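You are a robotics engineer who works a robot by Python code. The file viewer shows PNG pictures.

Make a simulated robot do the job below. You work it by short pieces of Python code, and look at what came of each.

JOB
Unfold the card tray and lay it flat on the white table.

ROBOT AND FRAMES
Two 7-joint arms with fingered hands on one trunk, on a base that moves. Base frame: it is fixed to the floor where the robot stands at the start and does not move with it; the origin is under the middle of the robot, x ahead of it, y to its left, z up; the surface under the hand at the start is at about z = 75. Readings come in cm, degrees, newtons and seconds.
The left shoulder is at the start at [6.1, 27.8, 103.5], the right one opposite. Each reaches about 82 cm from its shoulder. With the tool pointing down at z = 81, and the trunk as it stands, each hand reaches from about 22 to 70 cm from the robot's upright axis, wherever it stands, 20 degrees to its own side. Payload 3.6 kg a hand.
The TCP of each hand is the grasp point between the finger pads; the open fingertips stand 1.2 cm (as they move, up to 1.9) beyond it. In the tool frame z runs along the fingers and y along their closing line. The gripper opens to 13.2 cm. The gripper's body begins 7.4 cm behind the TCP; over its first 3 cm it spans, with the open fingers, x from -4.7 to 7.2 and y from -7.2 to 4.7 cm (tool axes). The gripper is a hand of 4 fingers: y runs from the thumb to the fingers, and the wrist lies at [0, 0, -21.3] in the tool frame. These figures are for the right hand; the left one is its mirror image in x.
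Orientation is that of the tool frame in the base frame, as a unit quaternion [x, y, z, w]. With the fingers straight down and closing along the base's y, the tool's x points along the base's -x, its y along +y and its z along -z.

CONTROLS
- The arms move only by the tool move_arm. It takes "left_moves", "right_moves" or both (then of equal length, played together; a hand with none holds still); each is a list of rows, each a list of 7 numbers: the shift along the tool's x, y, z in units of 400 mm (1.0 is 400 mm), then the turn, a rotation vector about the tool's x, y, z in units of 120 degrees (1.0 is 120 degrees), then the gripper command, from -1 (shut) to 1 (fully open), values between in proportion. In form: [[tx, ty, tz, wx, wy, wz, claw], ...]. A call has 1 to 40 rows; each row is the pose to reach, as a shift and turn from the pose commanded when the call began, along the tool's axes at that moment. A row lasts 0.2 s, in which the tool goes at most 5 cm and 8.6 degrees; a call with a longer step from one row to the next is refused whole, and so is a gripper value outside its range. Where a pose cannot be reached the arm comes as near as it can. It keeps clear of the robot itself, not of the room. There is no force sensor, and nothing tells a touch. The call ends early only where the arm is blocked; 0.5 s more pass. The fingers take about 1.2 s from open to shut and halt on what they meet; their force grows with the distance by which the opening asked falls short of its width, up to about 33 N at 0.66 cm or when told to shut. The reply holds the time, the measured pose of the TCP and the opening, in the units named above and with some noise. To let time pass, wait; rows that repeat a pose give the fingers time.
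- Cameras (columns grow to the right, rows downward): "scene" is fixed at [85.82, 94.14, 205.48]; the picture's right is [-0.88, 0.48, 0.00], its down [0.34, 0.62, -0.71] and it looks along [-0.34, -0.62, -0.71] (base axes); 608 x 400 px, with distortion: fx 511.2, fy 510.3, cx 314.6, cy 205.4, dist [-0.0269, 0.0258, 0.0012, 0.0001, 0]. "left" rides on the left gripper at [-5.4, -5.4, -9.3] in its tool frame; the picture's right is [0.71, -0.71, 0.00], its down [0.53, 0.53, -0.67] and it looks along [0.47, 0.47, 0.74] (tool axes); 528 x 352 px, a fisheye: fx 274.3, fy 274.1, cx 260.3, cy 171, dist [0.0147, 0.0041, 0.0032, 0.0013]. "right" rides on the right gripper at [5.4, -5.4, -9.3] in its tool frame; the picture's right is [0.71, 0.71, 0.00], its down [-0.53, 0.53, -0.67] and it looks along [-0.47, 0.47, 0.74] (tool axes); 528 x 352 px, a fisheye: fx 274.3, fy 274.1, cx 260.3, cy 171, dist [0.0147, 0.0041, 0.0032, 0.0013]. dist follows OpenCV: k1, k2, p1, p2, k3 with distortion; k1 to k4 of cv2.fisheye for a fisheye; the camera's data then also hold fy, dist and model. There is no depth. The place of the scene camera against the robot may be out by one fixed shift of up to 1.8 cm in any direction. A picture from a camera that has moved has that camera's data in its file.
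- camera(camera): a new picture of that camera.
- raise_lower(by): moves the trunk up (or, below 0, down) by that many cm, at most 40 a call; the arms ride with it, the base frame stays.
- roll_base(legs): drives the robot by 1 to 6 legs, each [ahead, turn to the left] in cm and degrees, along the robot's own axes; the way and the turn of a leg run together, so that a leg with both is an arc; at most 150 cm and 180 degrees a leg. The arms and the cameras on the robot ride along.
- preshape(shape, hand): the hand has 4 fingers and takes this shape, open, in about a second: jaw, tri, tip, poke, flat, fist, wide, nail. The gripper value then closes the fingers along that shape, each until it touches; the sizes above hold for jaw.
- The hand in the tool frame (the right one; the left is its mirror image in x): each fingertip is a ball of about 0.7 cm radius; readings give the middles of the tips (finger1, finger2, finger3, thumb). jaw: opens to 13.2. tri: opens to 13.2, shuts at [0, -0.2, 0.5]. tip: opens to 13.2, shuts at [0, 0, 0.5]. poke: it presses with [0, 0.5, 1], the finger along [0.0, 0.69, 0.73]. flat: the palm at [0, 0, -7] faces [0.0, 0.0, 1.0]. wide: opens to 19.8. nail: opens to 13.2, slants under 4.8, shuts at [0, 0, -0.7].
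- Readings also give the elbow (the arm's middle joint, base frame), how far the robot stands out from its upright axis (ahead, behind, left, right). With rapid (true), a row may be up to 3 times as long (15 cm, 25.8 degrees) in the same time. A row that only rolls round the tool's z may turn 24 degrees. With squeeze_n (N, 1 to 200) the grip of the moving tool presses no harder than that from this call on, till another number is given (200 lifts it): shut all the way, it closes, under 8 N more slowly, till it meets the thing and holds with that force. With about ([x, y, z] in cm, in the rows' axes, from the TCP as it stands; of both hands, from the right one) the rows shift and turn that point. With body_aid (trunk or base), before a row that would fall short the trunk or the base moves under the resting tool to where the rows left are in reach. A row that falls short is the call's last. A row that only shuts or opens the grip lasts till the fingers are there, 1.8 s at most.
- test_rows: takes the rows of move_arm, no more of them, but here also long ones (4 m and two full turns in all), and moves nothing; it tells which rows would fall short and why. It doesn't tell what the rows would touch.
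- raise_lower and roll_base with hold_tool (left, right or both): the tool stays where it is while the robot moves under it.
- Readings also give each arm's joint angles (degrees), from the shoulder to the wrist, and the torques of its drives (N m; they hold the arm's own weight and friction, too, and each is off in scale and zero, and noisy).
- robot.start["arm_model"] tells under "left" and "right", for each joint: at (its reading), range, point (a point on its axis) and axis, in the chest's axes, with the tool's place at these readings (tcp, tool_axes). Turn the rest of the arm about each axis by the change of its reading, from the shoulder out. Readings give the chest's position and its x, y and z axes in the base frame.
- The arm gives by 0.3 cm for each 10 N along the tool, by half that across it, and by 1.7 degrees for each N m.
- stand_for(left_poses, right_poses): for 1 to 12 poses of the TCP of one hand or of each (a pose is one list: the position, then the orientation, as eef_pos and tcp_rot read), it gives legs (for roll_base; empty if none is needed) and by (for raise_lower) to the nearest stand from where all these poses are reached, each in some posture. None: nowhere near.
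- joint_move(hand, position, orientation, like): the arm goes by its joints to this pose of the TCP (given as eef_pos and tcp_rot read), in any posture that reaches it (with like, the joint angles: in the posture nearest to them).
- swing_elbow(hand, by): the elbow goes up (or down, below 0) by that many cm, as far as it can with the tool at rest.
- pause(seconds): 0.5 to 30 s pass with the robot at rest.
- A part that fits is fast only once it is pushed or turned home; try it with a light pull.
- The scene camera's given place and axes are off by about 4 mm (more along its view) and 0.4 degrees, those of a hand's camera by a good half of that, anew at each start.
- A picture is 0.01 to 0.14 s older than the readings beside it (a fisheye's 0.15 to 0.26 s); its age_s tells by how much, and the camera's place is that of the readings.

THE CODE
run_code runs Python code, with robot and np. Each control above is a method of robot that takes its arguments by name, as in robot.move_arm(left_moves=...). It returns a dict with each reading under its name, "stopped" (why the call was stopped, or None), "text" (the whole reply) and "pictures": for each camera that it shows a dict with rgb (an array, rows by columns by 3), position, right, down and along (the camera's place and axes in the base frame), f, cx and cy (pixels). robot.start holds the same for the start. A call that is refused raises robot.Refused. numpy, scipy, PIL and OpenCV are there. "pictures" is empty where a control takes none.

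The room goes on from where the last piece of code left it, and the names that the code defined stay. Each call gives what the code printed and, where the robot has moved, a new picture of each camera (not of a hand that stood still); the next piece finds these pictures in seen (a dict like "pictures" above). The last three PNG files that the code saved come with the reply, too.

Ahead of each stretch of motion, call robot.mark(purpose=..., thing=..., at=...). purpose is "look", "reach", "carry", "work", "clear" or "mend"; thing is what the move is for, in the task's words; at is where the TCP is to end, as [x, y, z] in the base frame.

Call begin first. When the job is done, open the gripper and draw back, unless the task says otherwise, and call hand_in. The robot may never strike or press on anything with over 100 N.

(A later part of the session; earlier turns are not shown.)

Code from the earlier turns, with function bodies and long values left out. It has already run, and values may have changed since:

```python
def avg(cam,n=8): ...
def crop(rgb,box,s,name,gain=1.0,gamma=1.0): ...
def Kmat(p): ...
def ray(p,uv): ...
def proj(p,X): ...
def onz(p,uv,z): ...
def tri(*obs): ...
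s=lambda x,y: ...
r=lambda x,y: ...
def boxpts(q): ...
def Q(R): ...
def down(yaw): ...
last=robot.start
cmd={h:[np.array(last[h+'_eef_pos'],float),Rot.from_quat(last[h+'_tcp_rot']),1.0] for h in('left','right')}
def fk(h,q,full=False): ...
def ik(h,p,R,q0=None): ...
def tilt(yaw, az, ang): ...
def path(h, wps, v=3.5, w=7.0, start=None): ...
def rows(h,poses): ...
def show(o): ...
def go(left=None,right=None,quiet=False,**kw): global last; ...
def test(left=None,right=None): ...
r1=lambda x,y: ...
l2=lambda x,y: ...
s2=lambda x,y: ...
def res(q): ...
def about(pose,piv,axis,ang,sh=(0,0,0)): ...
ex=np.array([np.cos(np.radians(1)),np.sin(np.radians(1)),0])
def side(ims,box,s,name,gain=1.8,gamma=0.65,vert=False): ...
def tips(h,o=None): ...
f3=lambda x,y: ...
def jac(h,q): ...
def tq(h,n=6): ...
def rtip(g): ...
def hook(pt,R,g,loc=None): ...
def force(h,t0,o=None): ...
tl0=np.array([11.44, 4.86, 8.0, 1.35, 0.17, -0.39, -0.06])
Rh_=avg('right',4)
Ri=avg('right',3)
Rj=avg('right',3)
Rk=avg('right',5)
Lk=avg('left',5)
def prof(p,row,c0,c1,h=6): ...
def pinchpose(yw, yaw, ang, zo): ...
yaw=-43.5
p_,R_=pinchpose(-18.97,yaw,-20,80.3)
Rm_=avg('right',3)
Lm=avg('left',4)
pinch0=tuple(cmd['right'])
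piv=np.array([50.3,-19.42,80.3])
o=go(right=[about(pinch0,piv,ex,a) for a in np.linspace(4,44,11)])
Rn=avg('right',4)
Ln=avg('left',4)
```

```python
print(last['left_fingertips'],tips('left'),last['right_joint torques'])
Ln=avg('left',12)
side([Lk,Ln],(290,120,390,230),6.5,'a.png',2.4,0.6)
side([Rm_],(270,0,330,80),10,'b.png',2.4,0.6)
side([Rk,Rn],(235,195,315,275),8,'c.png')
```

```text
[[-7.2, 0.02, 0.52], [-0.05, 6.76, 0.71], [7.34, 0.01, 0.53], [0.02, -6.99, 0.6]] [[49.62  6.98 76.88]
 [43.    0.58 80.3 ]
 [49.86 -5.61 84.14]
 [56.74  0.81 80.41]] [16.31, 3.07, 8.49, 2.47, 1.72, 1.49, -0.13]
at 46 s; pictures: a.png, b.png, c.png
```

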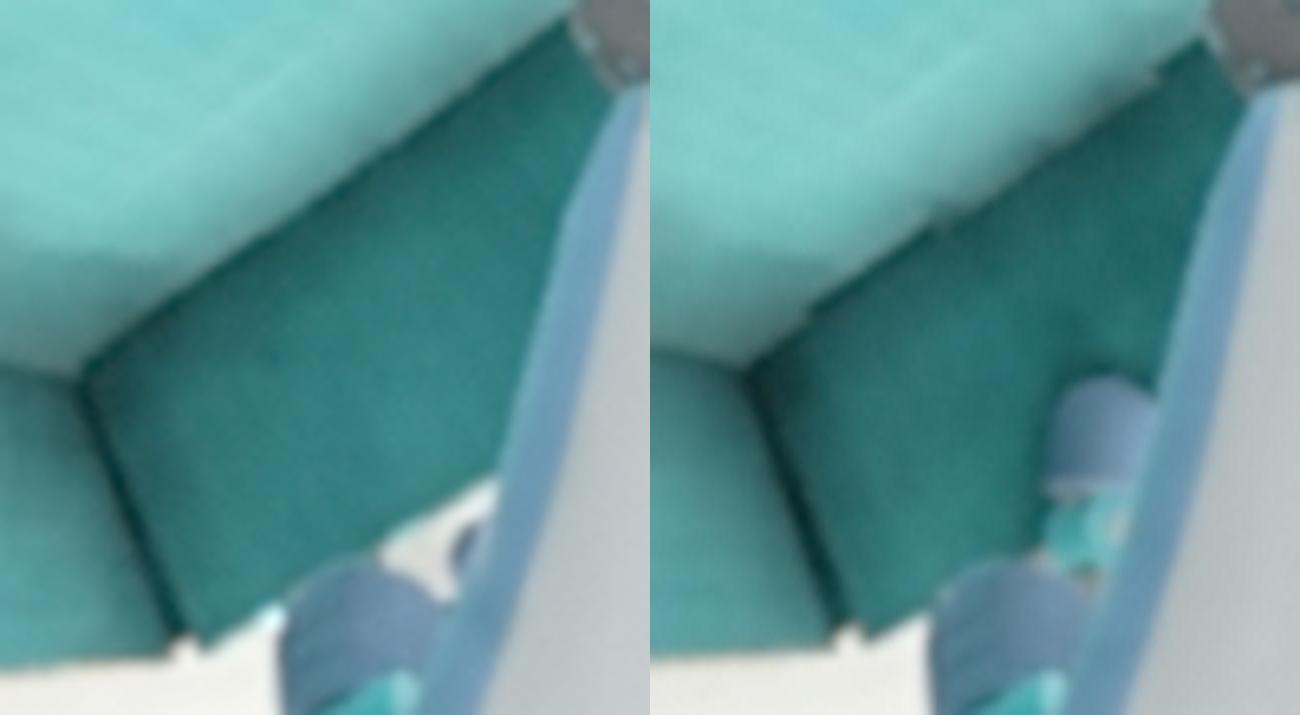

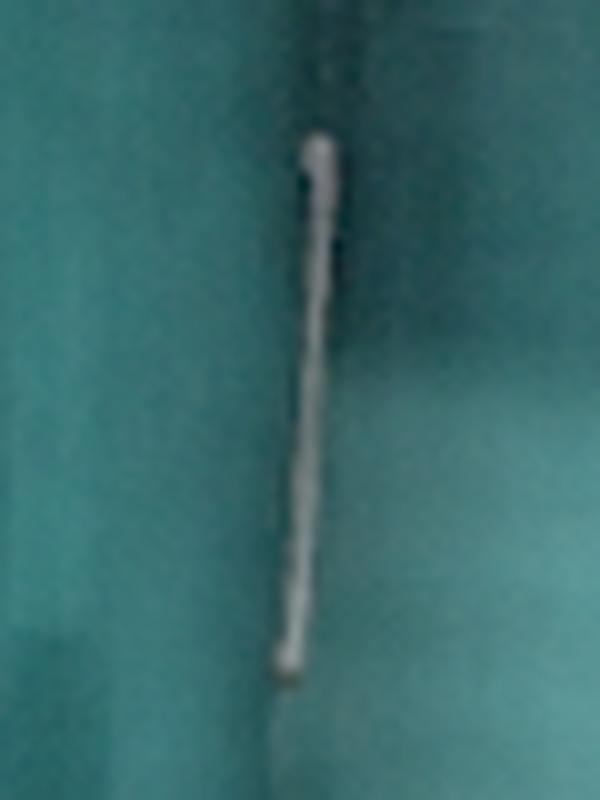

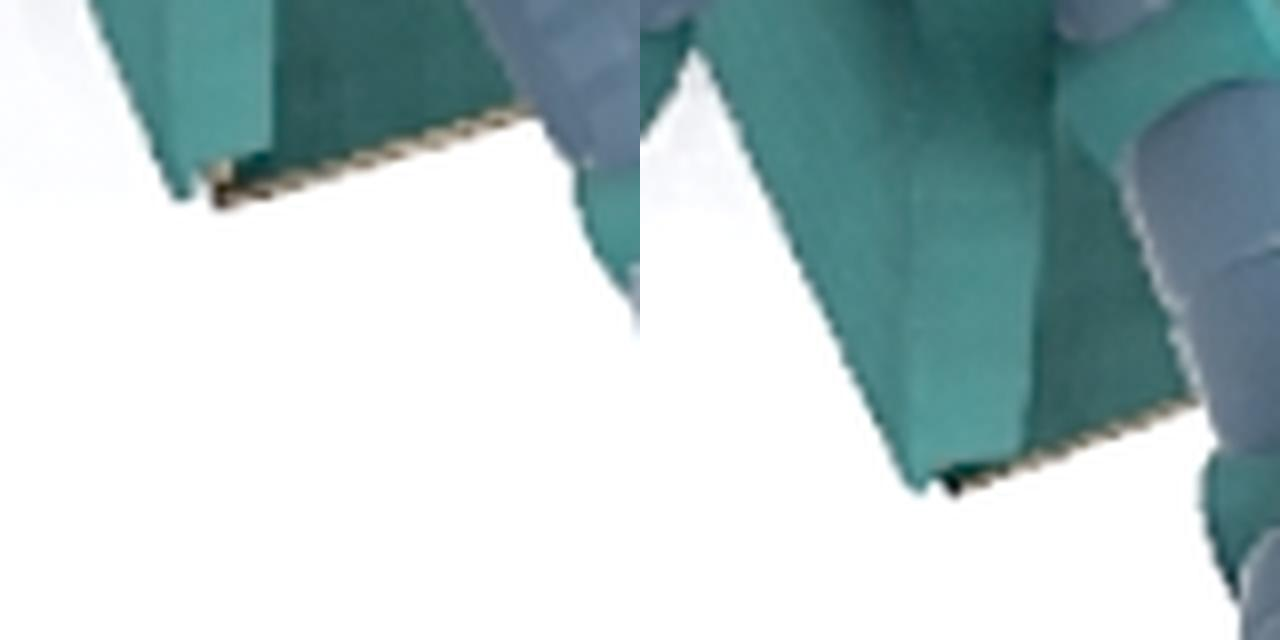

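```python
pinch1=tuple(cmd['right']);piv=np.array([50.3,-19.3,80.2])
o=go(right=[about(pinch1,piv,ex,a,(0,0,0.015*a)) for a in np.linspace(3,12,4)]);print(tips('right'),o['right_fingertips'],o['left_fingertips'])
Ro=avg('right',4);Lo=avg('left',10)
side([Ln,Lo],(290,120,390,230),6.5,'a.png',2.4,0.6)
side([Rn,Ro],(235,195,315,275),8,'c.png')
```

```text
t 47.7 stopped None
  left [49.92  0.98 81.18] err [-0.03 -0.02  0.63] rot [-0.23 -0.34 -0.07] gap 13.19 q [ 85.  40. -74.  91. -81.  58.  65.]
  right [ 50.37 -19.26  80.65] err [ 0.07 -0.13 -0.35] rot [-3.38 -0.11 -0.38] gap 1.79 q [ 64.  60. -54.  96. 104. -69.  -4.]
[[ 49.15 -17.94  80.72]
 [ 51.65 -17.8   80.76]
 [ 51.12 -19.84  80.11]
 [ 49.88 -19.6   80.27]] [[1.68, -0.02, 0.66], [-0.03, 1.82, 0.69], [-1.08, -0.04, 0.14], [0.01, -0.7, 0.14]] [[-7.2, 0.02, 0.52], [0.01, 6.79, 0.75], [7.34, 0.01, 0.53], [0.02, -6.99, 0.6]]
at 48 s; pictures: scene, right, a.png, c.png
```

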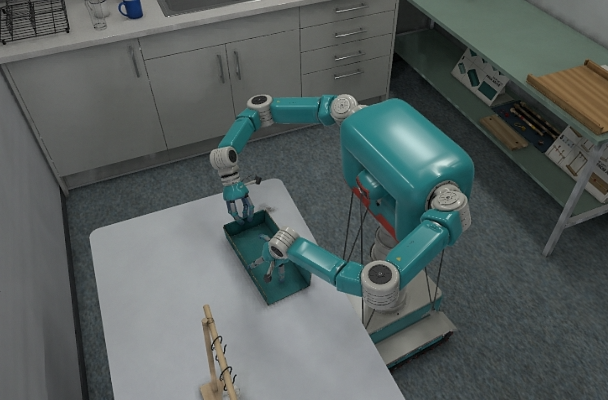

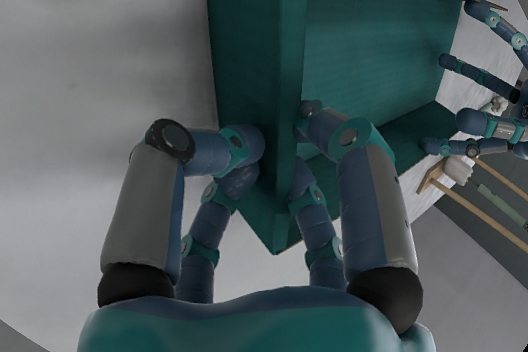

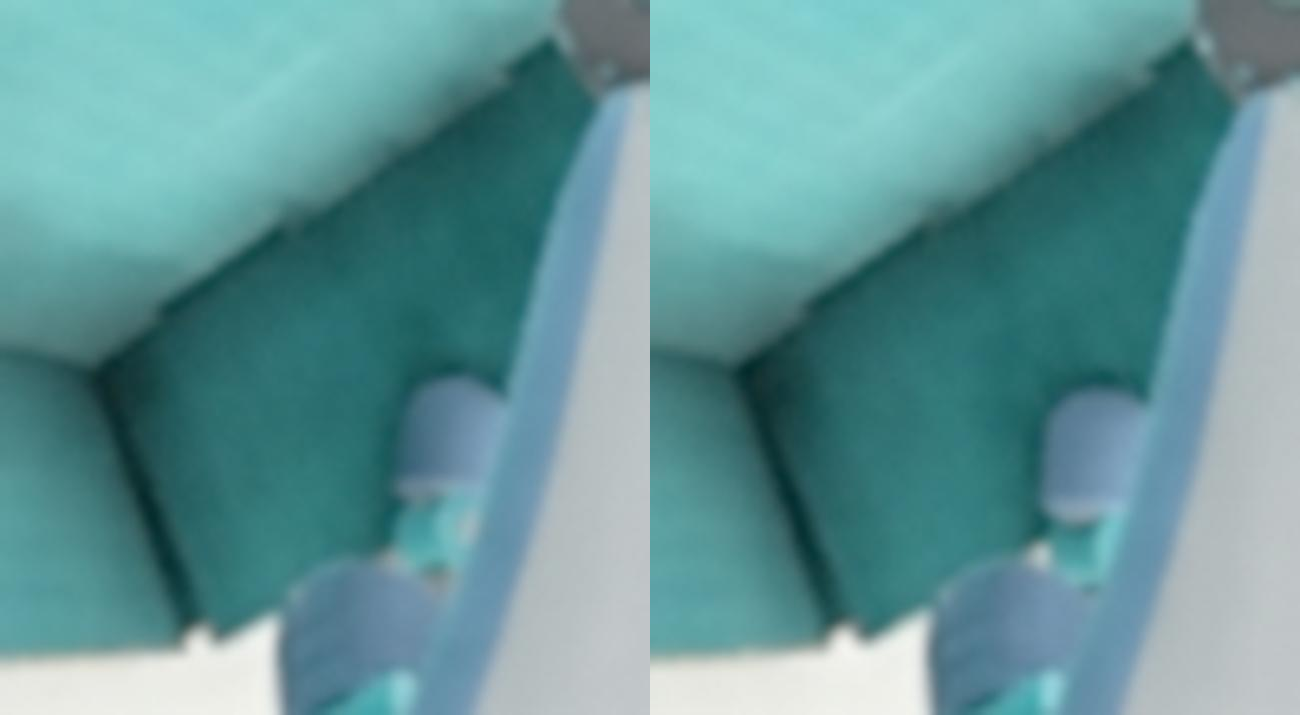

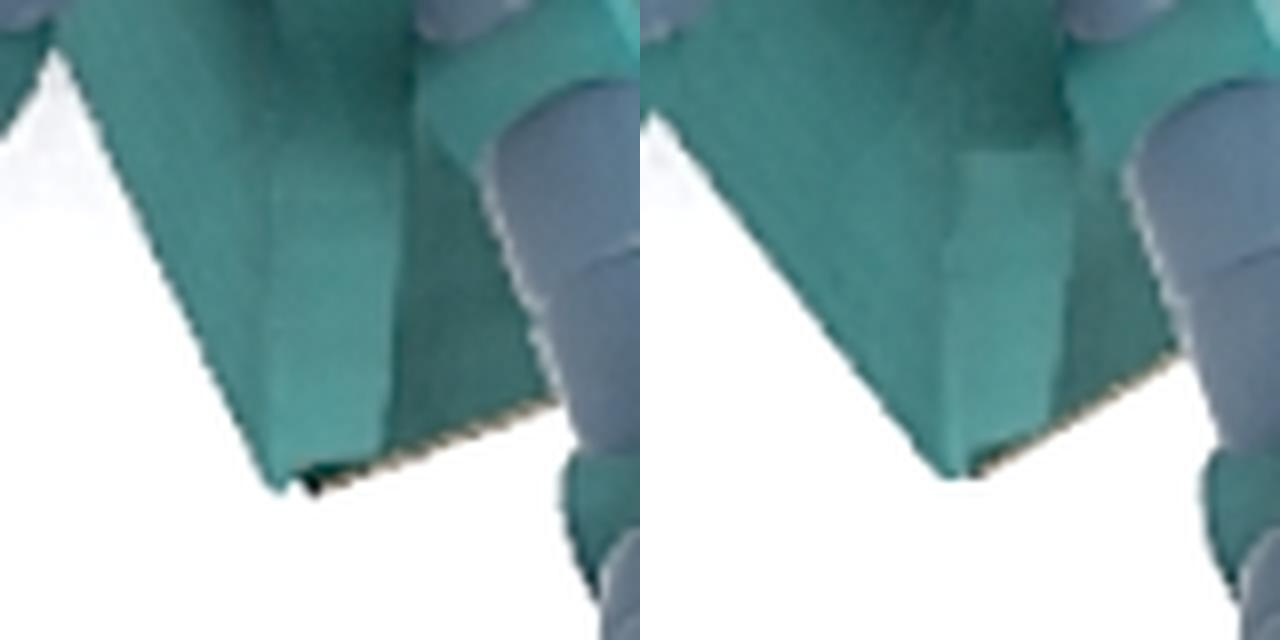

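```python
o=go(right=path('right',[(None,None,-0.2)])*2);print(tips('right'),o['left_fingertips'],o['left_finger_gap'])
Rp=avg('right',4);Lp=avg('left',10)
side([Lo,Lp],(290,120,390,230),6.5,'a.png',2.4,0.6)
side([Ro,Rp],(190,0,340,300),3.5,'c.png')
```

```text
t 49.4 stopped None
  left [49.77  0.91 80.92] err [-0.18 -0.09  0.37] rot [-0.    0.56 -0.14] gap 13.16 q [ 85.  39. -74.  90. -80.  59.  64.]
  right [ 50.23 -18.95  80.99] err [-0.07  0.18 -0.01] rot [-0.   -0.04 -0.39] gap 5.18 q [ 62.  61. -53.  95. 107. -68.  -6.]
[[ 47.9  -16.87  81.94]
 [ 52.53 -16.68  82.04]
 [ 52.57 -20.47  79.16]
 [ 47.96 -20.6   79.18]] [[-7.2, 0.02, 0.52], [0.05, 6.54, 0.92], [7.34, 0.01, 0.53], [-0.01, -7.39, 0.4]] 13.16
at 49 s; pictures: scene, right, a.png, c.png
```

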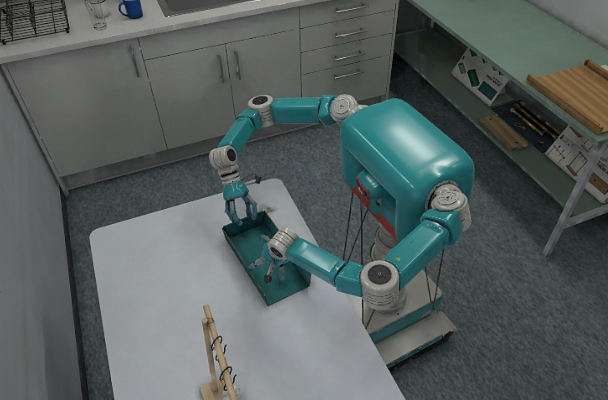

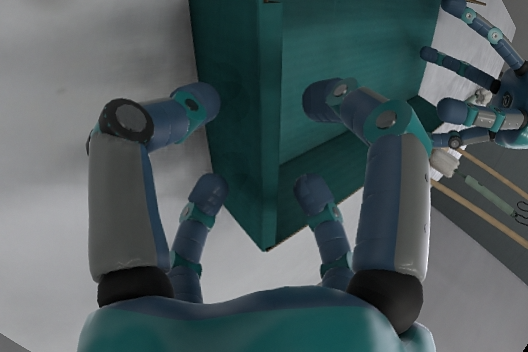

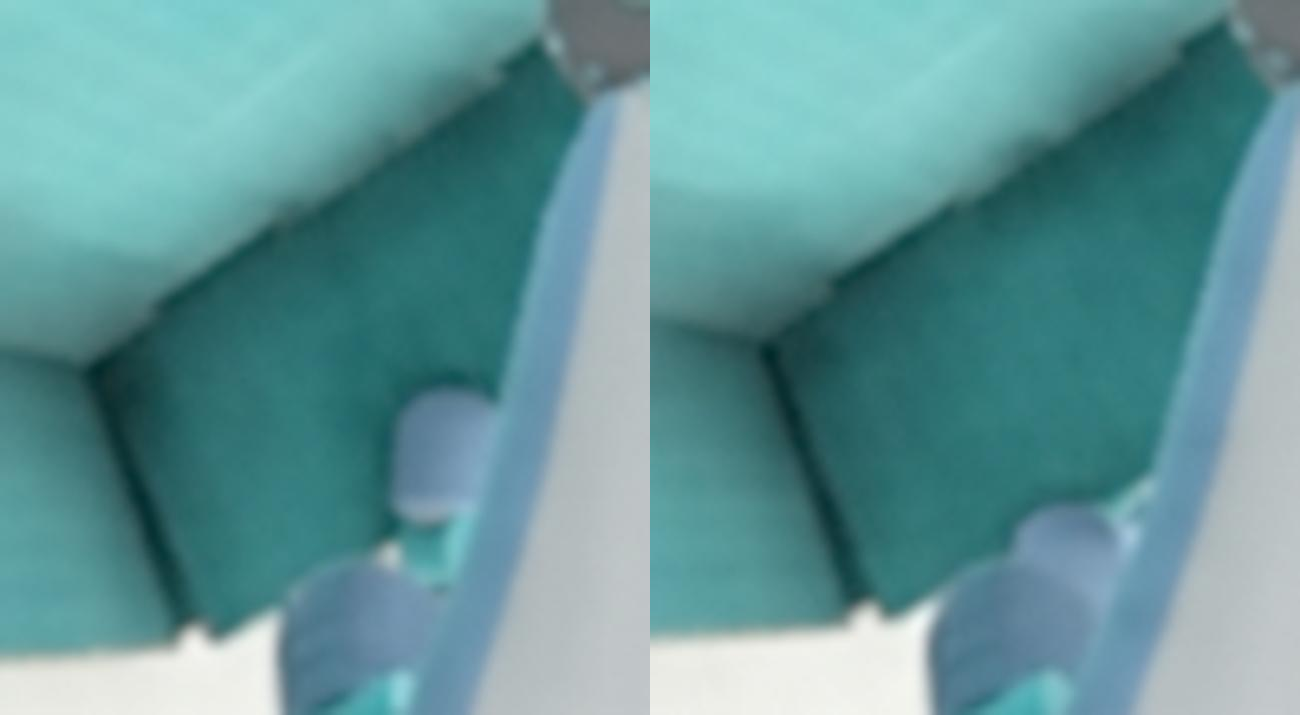

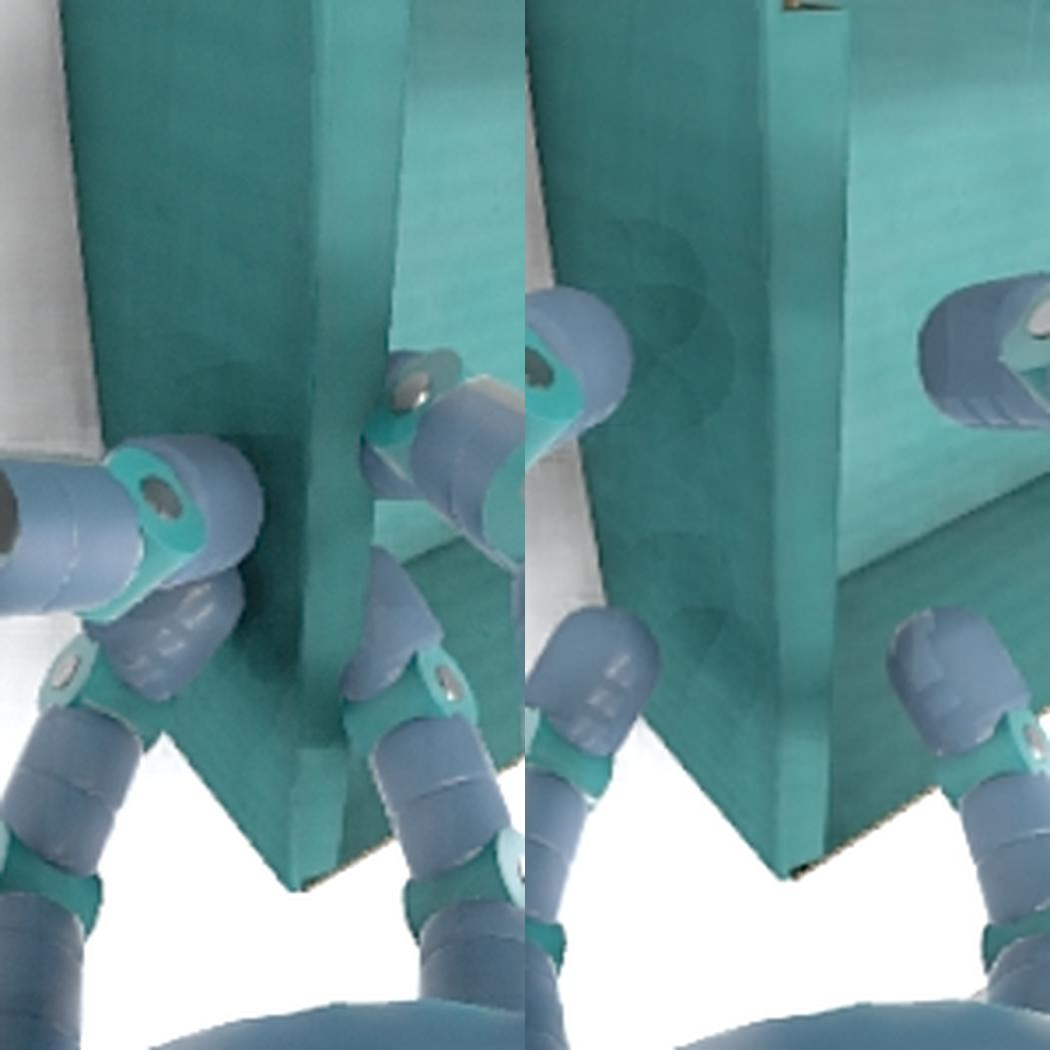

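```python
robot.mark(purpose='work',thing='end wall of the card tray, levered outward',at=[50.3,-20,81])
Rh=tilt(yaw,yaw+135,-12)
pR=path('right',[hook([50.3,-16.9,81.6],tilt(yaw,yaw+135,12),-0.2),hook([50.3,-17.3,81.0],Rh,-0.2)],w=7)
pL=path('left',[([49.95,1.2,79.1],None,None,0.3)])
o=go(left=pL,right=pR);print(tips('right'),o['left_fingertips'],force('left',tl0))
t0=np.array(o['right_joint torques'])
Rq=avg('right',8);Lq=avg('left',4)
side([Rq],(205,0,325,270),4,'a.png',2.2,0.6)
side([Rq],(235,0,305,80),12,'b.png',2.4,0.6)
```

```text
t 52.2 stopped None
  left [50.    0.95 80.73] err [ 0.05 -0.25  1.63] rot [-1.02 -0.74  0.03] gap 13.18 q [ 84.  40. -74.  91. -82.  57.  64.]
  right [ 50.41 -19.31  81.91] err [ 0.05  0.2  -0.07] rot [-0.12 -0.3  -0.05] gap 5.18 q [ 87.  45. -73.  92.  85. -99.  18.]
[[ 48.07 -17.24  80.97]
 [ 52.7  -16.99  80.95]
 [ 52.77 -21.66  81.85]
 [ 48.17 -21.78  81.91]] [[-7.2, 0.02, 0.52], [0.0, 6.55, 0.75], [7.34, 0.01, 0.53], [0.02, -7.17, 0.58]] [ -3.     1.13 -24.6 ]
at 52 s; pictures: scene, right, left, a.png, b.png
```

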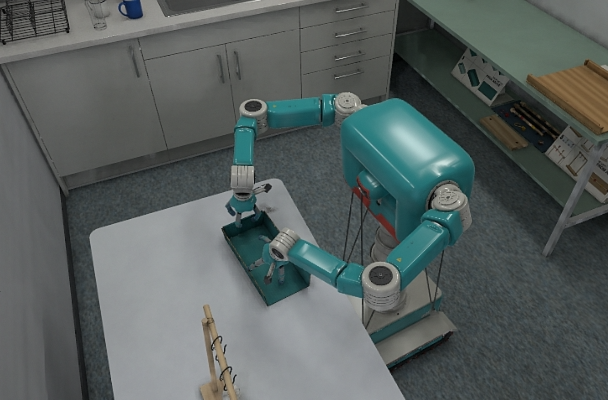

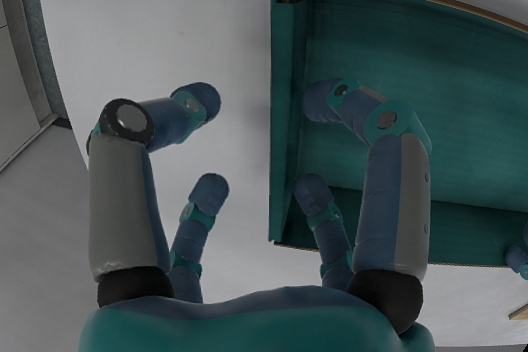

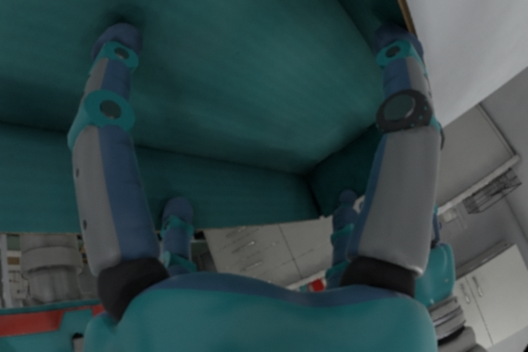

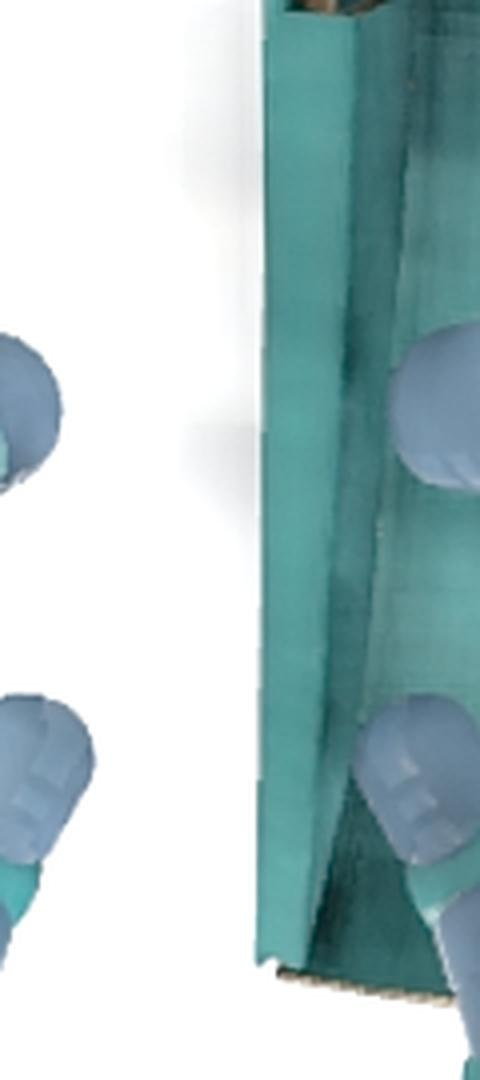

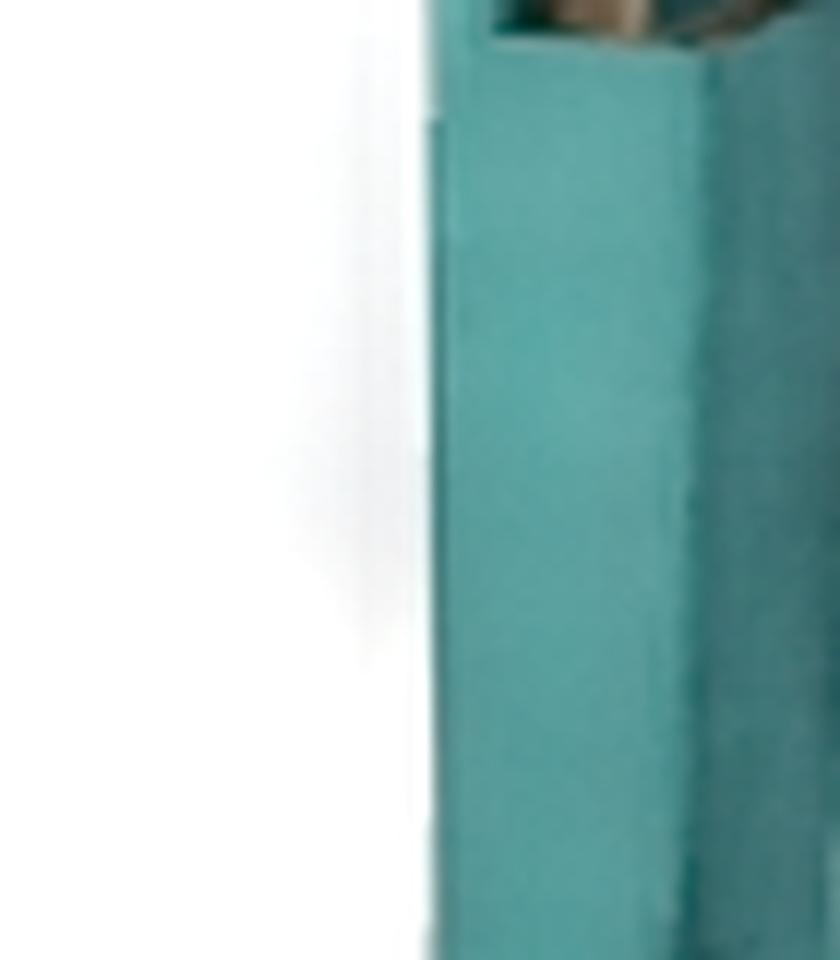

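```python
for y in (-18.3,-18.7,-19.1):
    o=go(right=path('right',[hook([50.3,y,81.0],Rh,-0.2)+(0.3,)]),quiet=True)
    T=tips('right')[:2];F=force('right',t0);print(y,T.mean(0),'FR',F,o['left_eef_pos'],o['stopped'])
    if F[1]<-12:break
Rr=avg('right',6);Lr=avg('left',6)
side([Lq,Lr],(290,120,390,230),6.5,'a.png',2.4,0.6)
side([Rq,Rr],(245,0,365,270),4,'b.png',2.0,0.65)
```

```text
-18.3 [ 50.31 -17.67  80.86] FR [-1.52 -6.52  1.7 ] [49.92, 0.95, 80.55] None
-18.7 [ 50.19 -17.81  81.  ] FR [-0.37 -9.94  1.45] [49.83, 0.82, 80.25] None
-19.1 [ 50.39 -18.14  80.96] FR [ -1.14 -14.65   1.49] [49.69, 0.63, 80.15] None
at 55 s; pictures: scene, right, left, a.png, b.png
```

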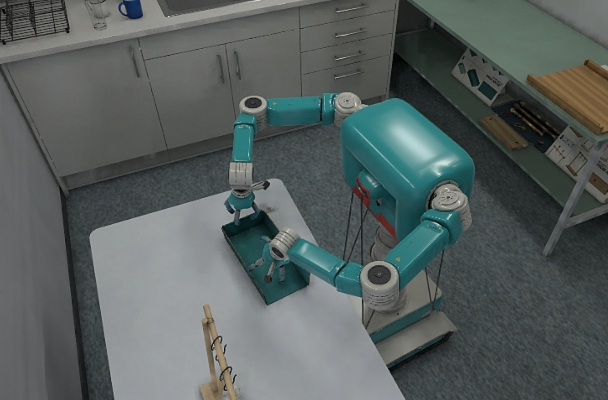

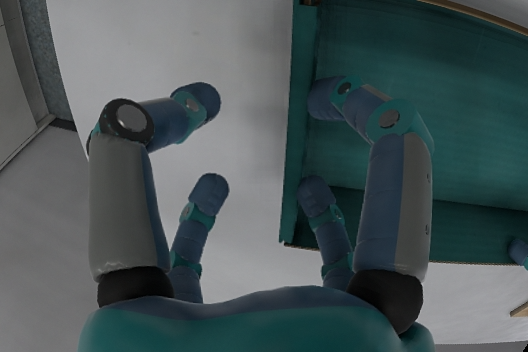

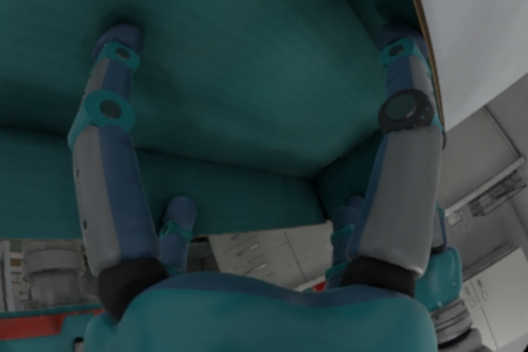

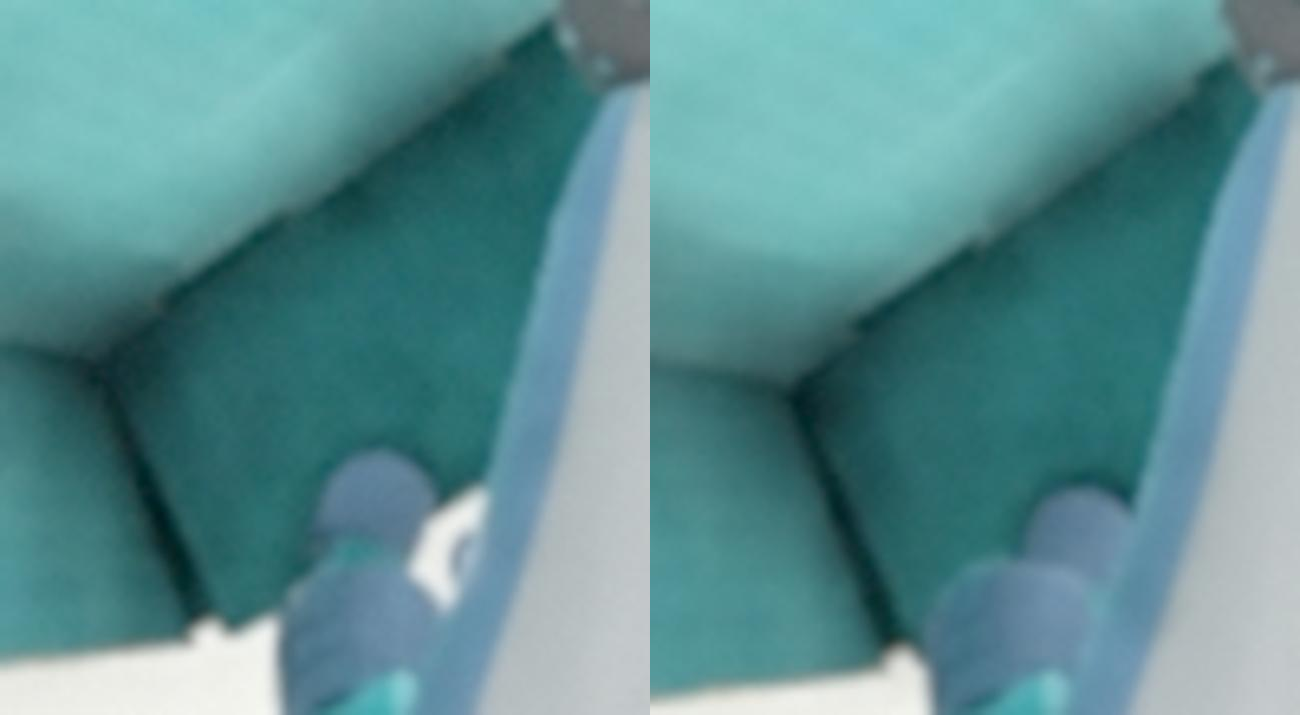

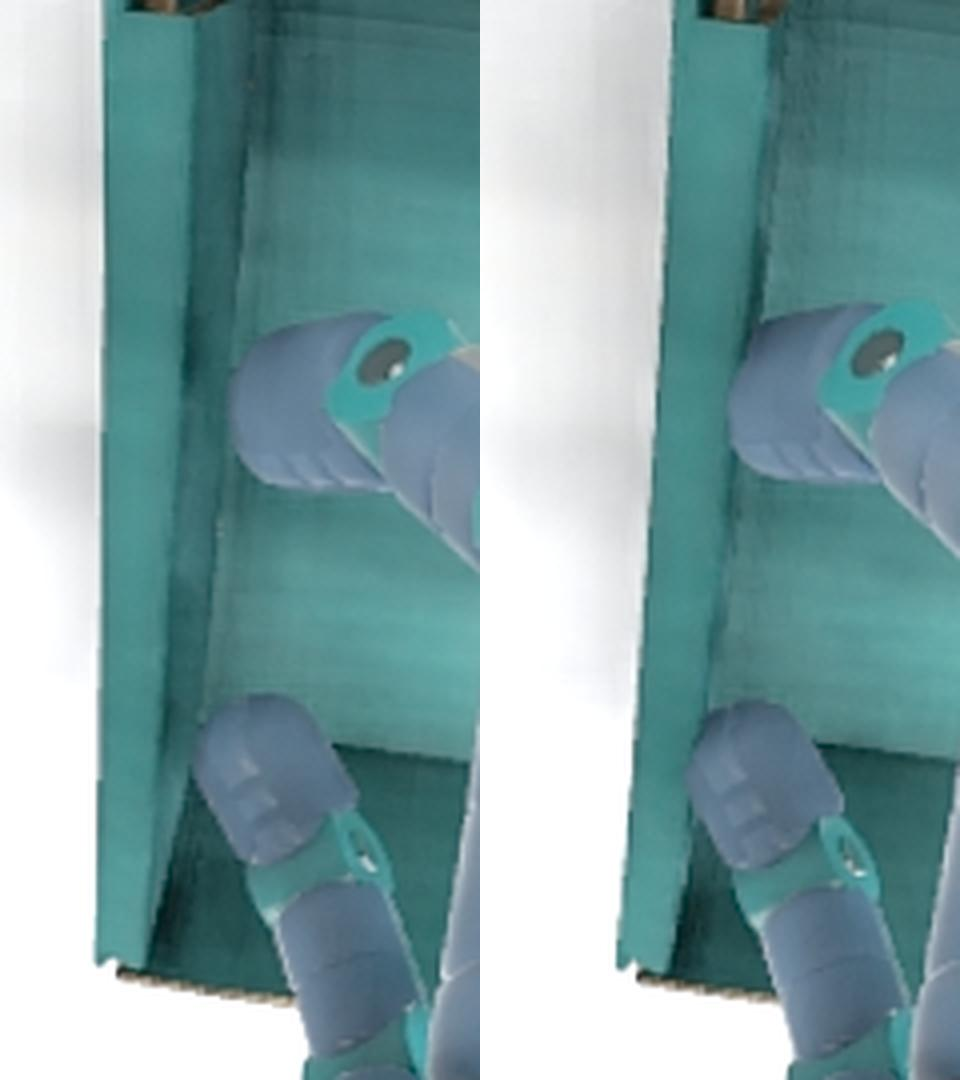

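```python
for uv in [(283,243),(345,254),(500,264),(420,2),(528,28)]:print(onz(Rr,uv,80.95))
for uv in [(5,240),(200,237),(325,223),(416,3),(440,110)]:print('L',onz(Lr,uv,80.95))
print(tips('left'))
r_=rtip(-0.2);locW=[-r_/2,r_/2,0.5]
def segd(a0,a1,b0,b1):
    t=np.linspace(0,1,25)[:,None];A=a0+(a1-a0)*t;B=b0+(b1-b0)*t
    return np.linalg.norm(A[:,None]-B[None],axis=2).min()
def clear(pl,pr):
    ql,el=ik('left',pl[0],pl[1]);qr,er=ik('right',pr[0],pr[1])
    a=fk('left',ql,1);b=fk('right',qr,1)
    A=[a[2][3],a[2][5],a[0]];B=[b[2][3],b[2][5],b[0]]
    return np.round(ql),round(el,2),np.round(qr),round(er,2),[round(segd(A[i],A[i+1],B[j],B[j+1]),1) for i in(0,1) for j in(0,1)]
RLs=tilt(136.5,1.5,20)
for y in(-8,-4,0):
    RRs=tilt(-43.5,1.5,0)
    print(y,clear(hook([44.2,y,80.3],RLs,-0.2,locW),hook([56,y,80.3],RRs,-0.2,[r_/2,-r_/2,.5])),ik('right',*hook([59,y,80.3],RRs,-0.2,[r_/2,-r_/2,.5])[:2]))
```

```text
[ 58.33 -18.87  80.95]
[ 58.54 -14.52  80.95]
[58.09 -0.95 80.95]
[ 43.08 -15.26  80.95]
[ 42.57 -10.48  80.95]
L [42.91  9.84 80.95]
L [43.1  -0.67 80.95]
L [ 43.88 -17.13  80.95]
L [57.68  3.66 80.95]
L [57.98 -5.96 80.95]
[[49.66  6.59 76.07]
 [43.51  0.19 79.48]
 [49.71 -5.98 83.39]
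 [57.22  0.48 79.91]]
-8 (array([ 103.,   13.,  -84.,   84., -103.,   80.,  141.]), np.float64(0.0), array([ 91.,  23., -71.,  55.,  87., -90.,   3.]), np.float64(0.0), [np.float64(13.3), np.float64(19.4), np.float64(13.0), np.float64(12.1)]) (array([ 93.21,  16.55, -71.16,  37.75,  87.08, -89.04,  -7.21]), np.float64(0.003353161047347134))
-4 (array([ 100.,   20.,  -83.,   93., -105.,   81.,  142.]), np.float64(0.0), array([ 93.,  16., -71.,  47.,  87., -89.,   2.]), np.float64(0.0), [np.float64(13.1), np.float64(19.4), np.float64(12.9), np.float64(12.1)]) (array([ 97.03,   5.04, -71.16,  19.9 ,  87.51, -88.45, -12.92]), np.float64(0.013347804392900826))
0 (array([  98.,   27.,  -82.,  100., -107.,   83.,  142.]), np.float64(0.0), array([ 96.,   7., -71.,  33.,  87., -89.,  -1.]), np.float64(0.0), [np.float64(12.2), np.float64(19.4), np.float64(12.1), np.float64(12.1)]) (array([100.09,  -1.96, -77.44,  11.22,  94.51, -86.13, -14.06]), np.float64(1.241570834511298))
at 55 s; pictures: none, as the robot has not moved
```

```python
locW=[r_/2,-r_/2,0.5]
RLs=tilt(137,2,18);RRs=tilt(-43,2,5)
hl=hook([44.9,-8,80.3],RLs,-0.2,locW);hr=hook([56.2,-7.6,80.3],RRs,-0.2,locW)
print(clear(hl,hr))
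pL=path('left',[([49.9,0.9,81.5],None,0.6,1.3),([49,0,84.5],None,0.1,1.6),(hl[0]+[1.0,1.5,4.5],RLs,-0.2,2.2),(hl[0]+[0,0,2.5],RLs,-0.2),hl+(1.3,)],w=7.5)
pR=path('right',[hook([50.3,-17.3,81.3],Rh,-0.2)+(1.0,),hook([50.5,-17,83.7],Rh,-0.2)+(1.3,),(hr[0]+[-1.5,-2,4],RRs,-0.2,1.6),(hr[0]+[0,0,2.5],RRs,-0.2),hr+(1.3,)])
print(len(pL),len(pR))
pR=pR[:4]+[pR[3]]*max(0,len(pL)-len(pR))+pR[4:]
for i in range(0,len(pL),3):print(clear(pL[i],pR[min(i,len(pR)-1)])[-1],np.linalg.norm(pL[i][0]-pR[min(i,len(pR)-1)][0]).round(1))
test(left=pL,right=pR)
```

```text
(array([ 102.,   12.,  -84.,   90., -103.,   81.,  147.]), np.float64(0.0), array([ 90.,  26., -72.,  62.,  84., -86.,   7.]), np.float64(0.0), [np.float64(15.2), np.float64(20.8), np.float64(15.1), np.float64(16.0)])
16 15
[np.float64(28.0), np.float64(28.0), np.float64(26.1), np.float64(21.4)] 21.5
[np.float64(26.0), np.float64(26.0), np.float64(24.1), np.float64(19.4)] 19.6
[np.float64(21.5), np.float64(21.5), np.float64(20.3), np.float64(15.7)] 15.8
[np.float64(17.8), np.float64(17.8), np.float64(17.2), np.float64(12.7)] 12.8
[np.float64(16.0), np.float64(18.5), np.float64(15.8), np.float64(13.8)] 13.8
[np.float64(15.2), np.float64(20.8), np.float64(15.1), np.float64(16.0)] 16.0
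every row is in reach
left fingertips at the last pose, as now bent (base frame): [[37.5, -3.3, 78.1], [38.6, -12.7, 78.3], [47.6, -13.2, 81.3], [47.3, -2.8, 81.3]]
right fingertips at the last pose, as now bent (base frame): [[56.1, -5.0, 80.3], [61.0, -4.8, 80.7], [61.0, -9.6, 80.6], [56.4, -9.8, 80.3]]
at 55 s; pictures: scene
```

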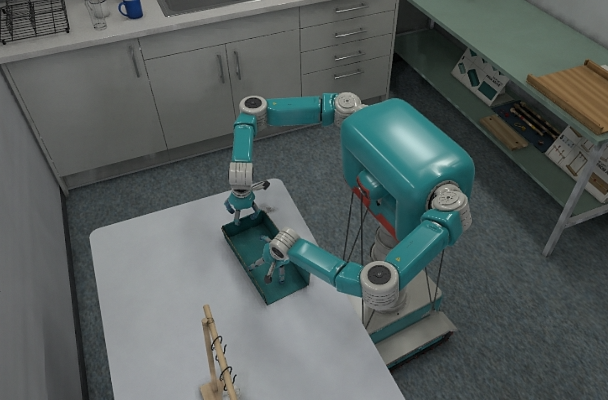

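```python
robot.mark(purpose='reach',thing='both side walls of the card tray',at=list(hr[0]))
pL=path('left',[([49.9,0.9,81.5],None,0.6,0.9),([49,0,84.5],None,0.1,1.1),(hl[0]+[1.0,1.5,4.5],RLs,-0.2,2.2),(hl[0]+[0,0,2.5],RLs,-0.2),hl+(1.3,)],w=7.5)
pR=path('right',[hook([50.3,-17.3,81.3],Rh,-0.2)+(1.0,),hook([50.5,-17,83.7],Rh,-0.2)+(1.3,),(hr[0]+[-1.5,-2,4],RRs,-0.2,2.2),(hr[0]+[0,0,2.5],RRs,-0.2),hr+(1.3,)])
o=go(left=pL,right=pR);print(tips('left'),tips('right'))
tl1=np.array(o['left_joint torques']);tr1=np.array(o['right_joint torques'])
Ls=avg('left',6);Rs=avg('right',4)
crop(Ls['rgb'],(200,60,450,300),4.5,'a.png',2.0,0.65)
```

```text
t 59.2 stopped None
  left [42.23 -8.2  80.21] err [-0.27 -0.12  0.16] rot [-0.28  0.41  0.11] gap 5.29 q [106.  12. -88.  90. -99.  77. 149.]
  right [58.48 -7.37 80.9 ] err [-0.03  0.15 -0.1 ] rot [ 0.02 -0.13  0.04] gap 5.13 q [ 90.  26. -71.  63.  82. -87.   8.]
[[ 40.05  -5.9   78.96]
 [ 40.18 -10.62  78.98]
 [ 44.69 -10.39  80.48]
 [ 44.54  -5.74  80.43]] [[56.23 -5.21 80.07]
 [60.75 -5.   80.66]
 [60.9  -9.63 80.53]
 [56.31 -9.81 80.2 ]]
at 59 s; pictures: scene, right, left, a.png
```

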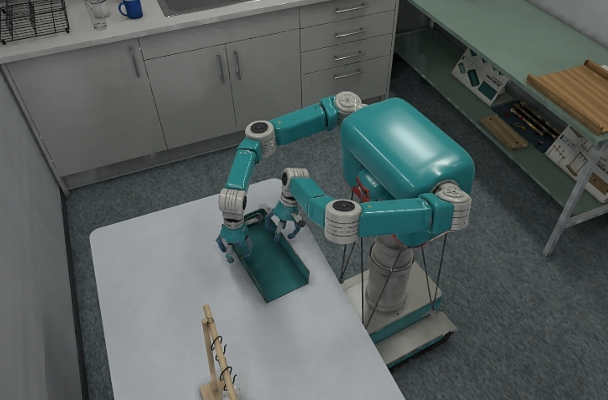

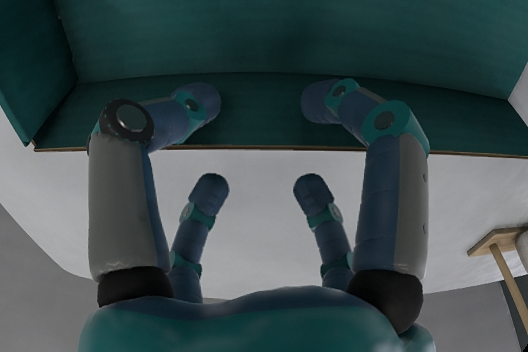

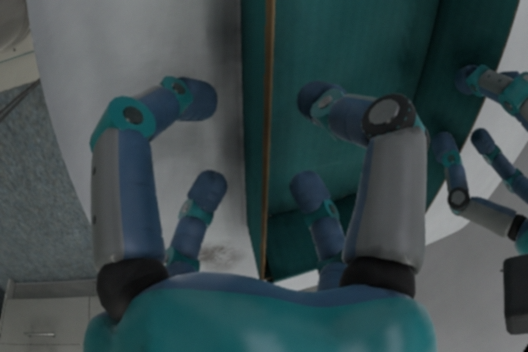

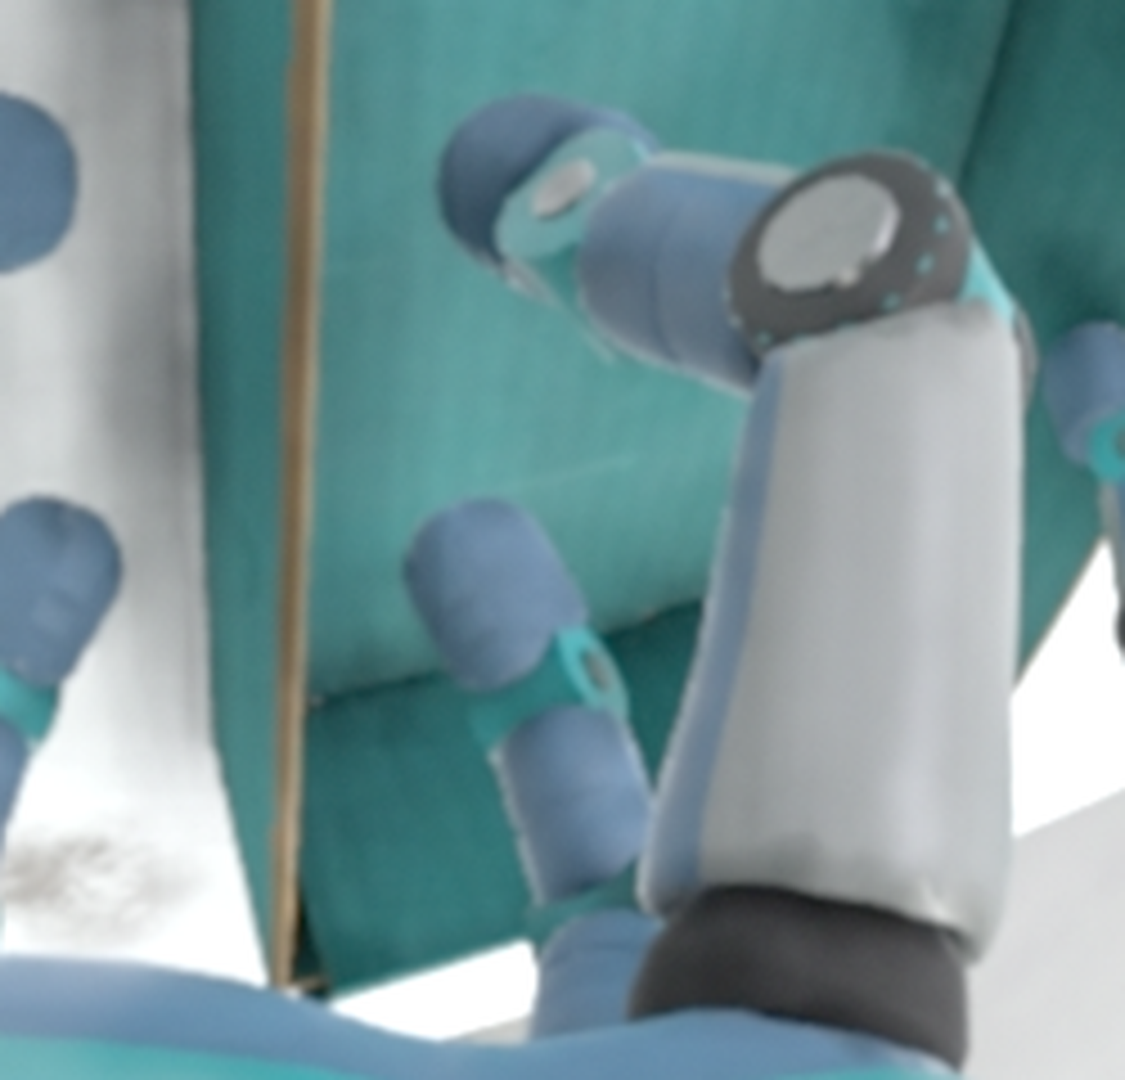

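```python
robot.mark(purpose='work',thing='side walls of the card tray, drawn apart',at=[60.5,-7.6,81])
def spread(d,v=0.4):
    o=go(left=path('left',[hook([44.1-d,-8,80.25],RLs,-0.2,locW)+(v,)]),right=path('right',[hook([57.25+d,-7.6,80.45],RRs,-0.2,locW)+(v,)]),quiet=True)
    a=tips('left')[2:].mean(0);b=tips('right')[[0,3]].mean(0)
    FL=force('left',tl1);FR=force('right',tr1)
    print(d,a,b,'span',round(b[0]-a[0],2),FL,FR,o['stopped']);return b[0]-a[0],(FR[0]-FL[0])/2
pv=None
for d in(0.6,1.0,1.4,1.7):
    sp,F=spread(d)
    if F>21 or (pv and sp-pv>0.75):break
    pv=sp
Lt=avg('left',6);Rt=avg('right',4)
crop(Lt['rgb'],(240,170,400,300),7,'a.png',2.0,0.65)
side([Rs,Rt],(0,0,130,170),5,'b.png',2.0,0.65)
```

```text
0.6 [43.6  -7.99 80.51] [57.65 -7.34 80.45] span 14.05 [-6.92  0.54  1.88] [ 6.1   0.64 -0.26] None
1.0 [43.7  -7.95 80.51] [57.84 -7.3  80.35] span 14.13 [-14.29   0.56   1.88] [11.88  0.75 -0.38] None
1.4 [43.59 -8.03 80.41] [58.06 -7.37 80.37] span 14.47 [-25.19  -1.27   4.05] [20.3   1.1  -0.69] None
at 62 s; pictures: scene, right, left, a.png, b.png
```

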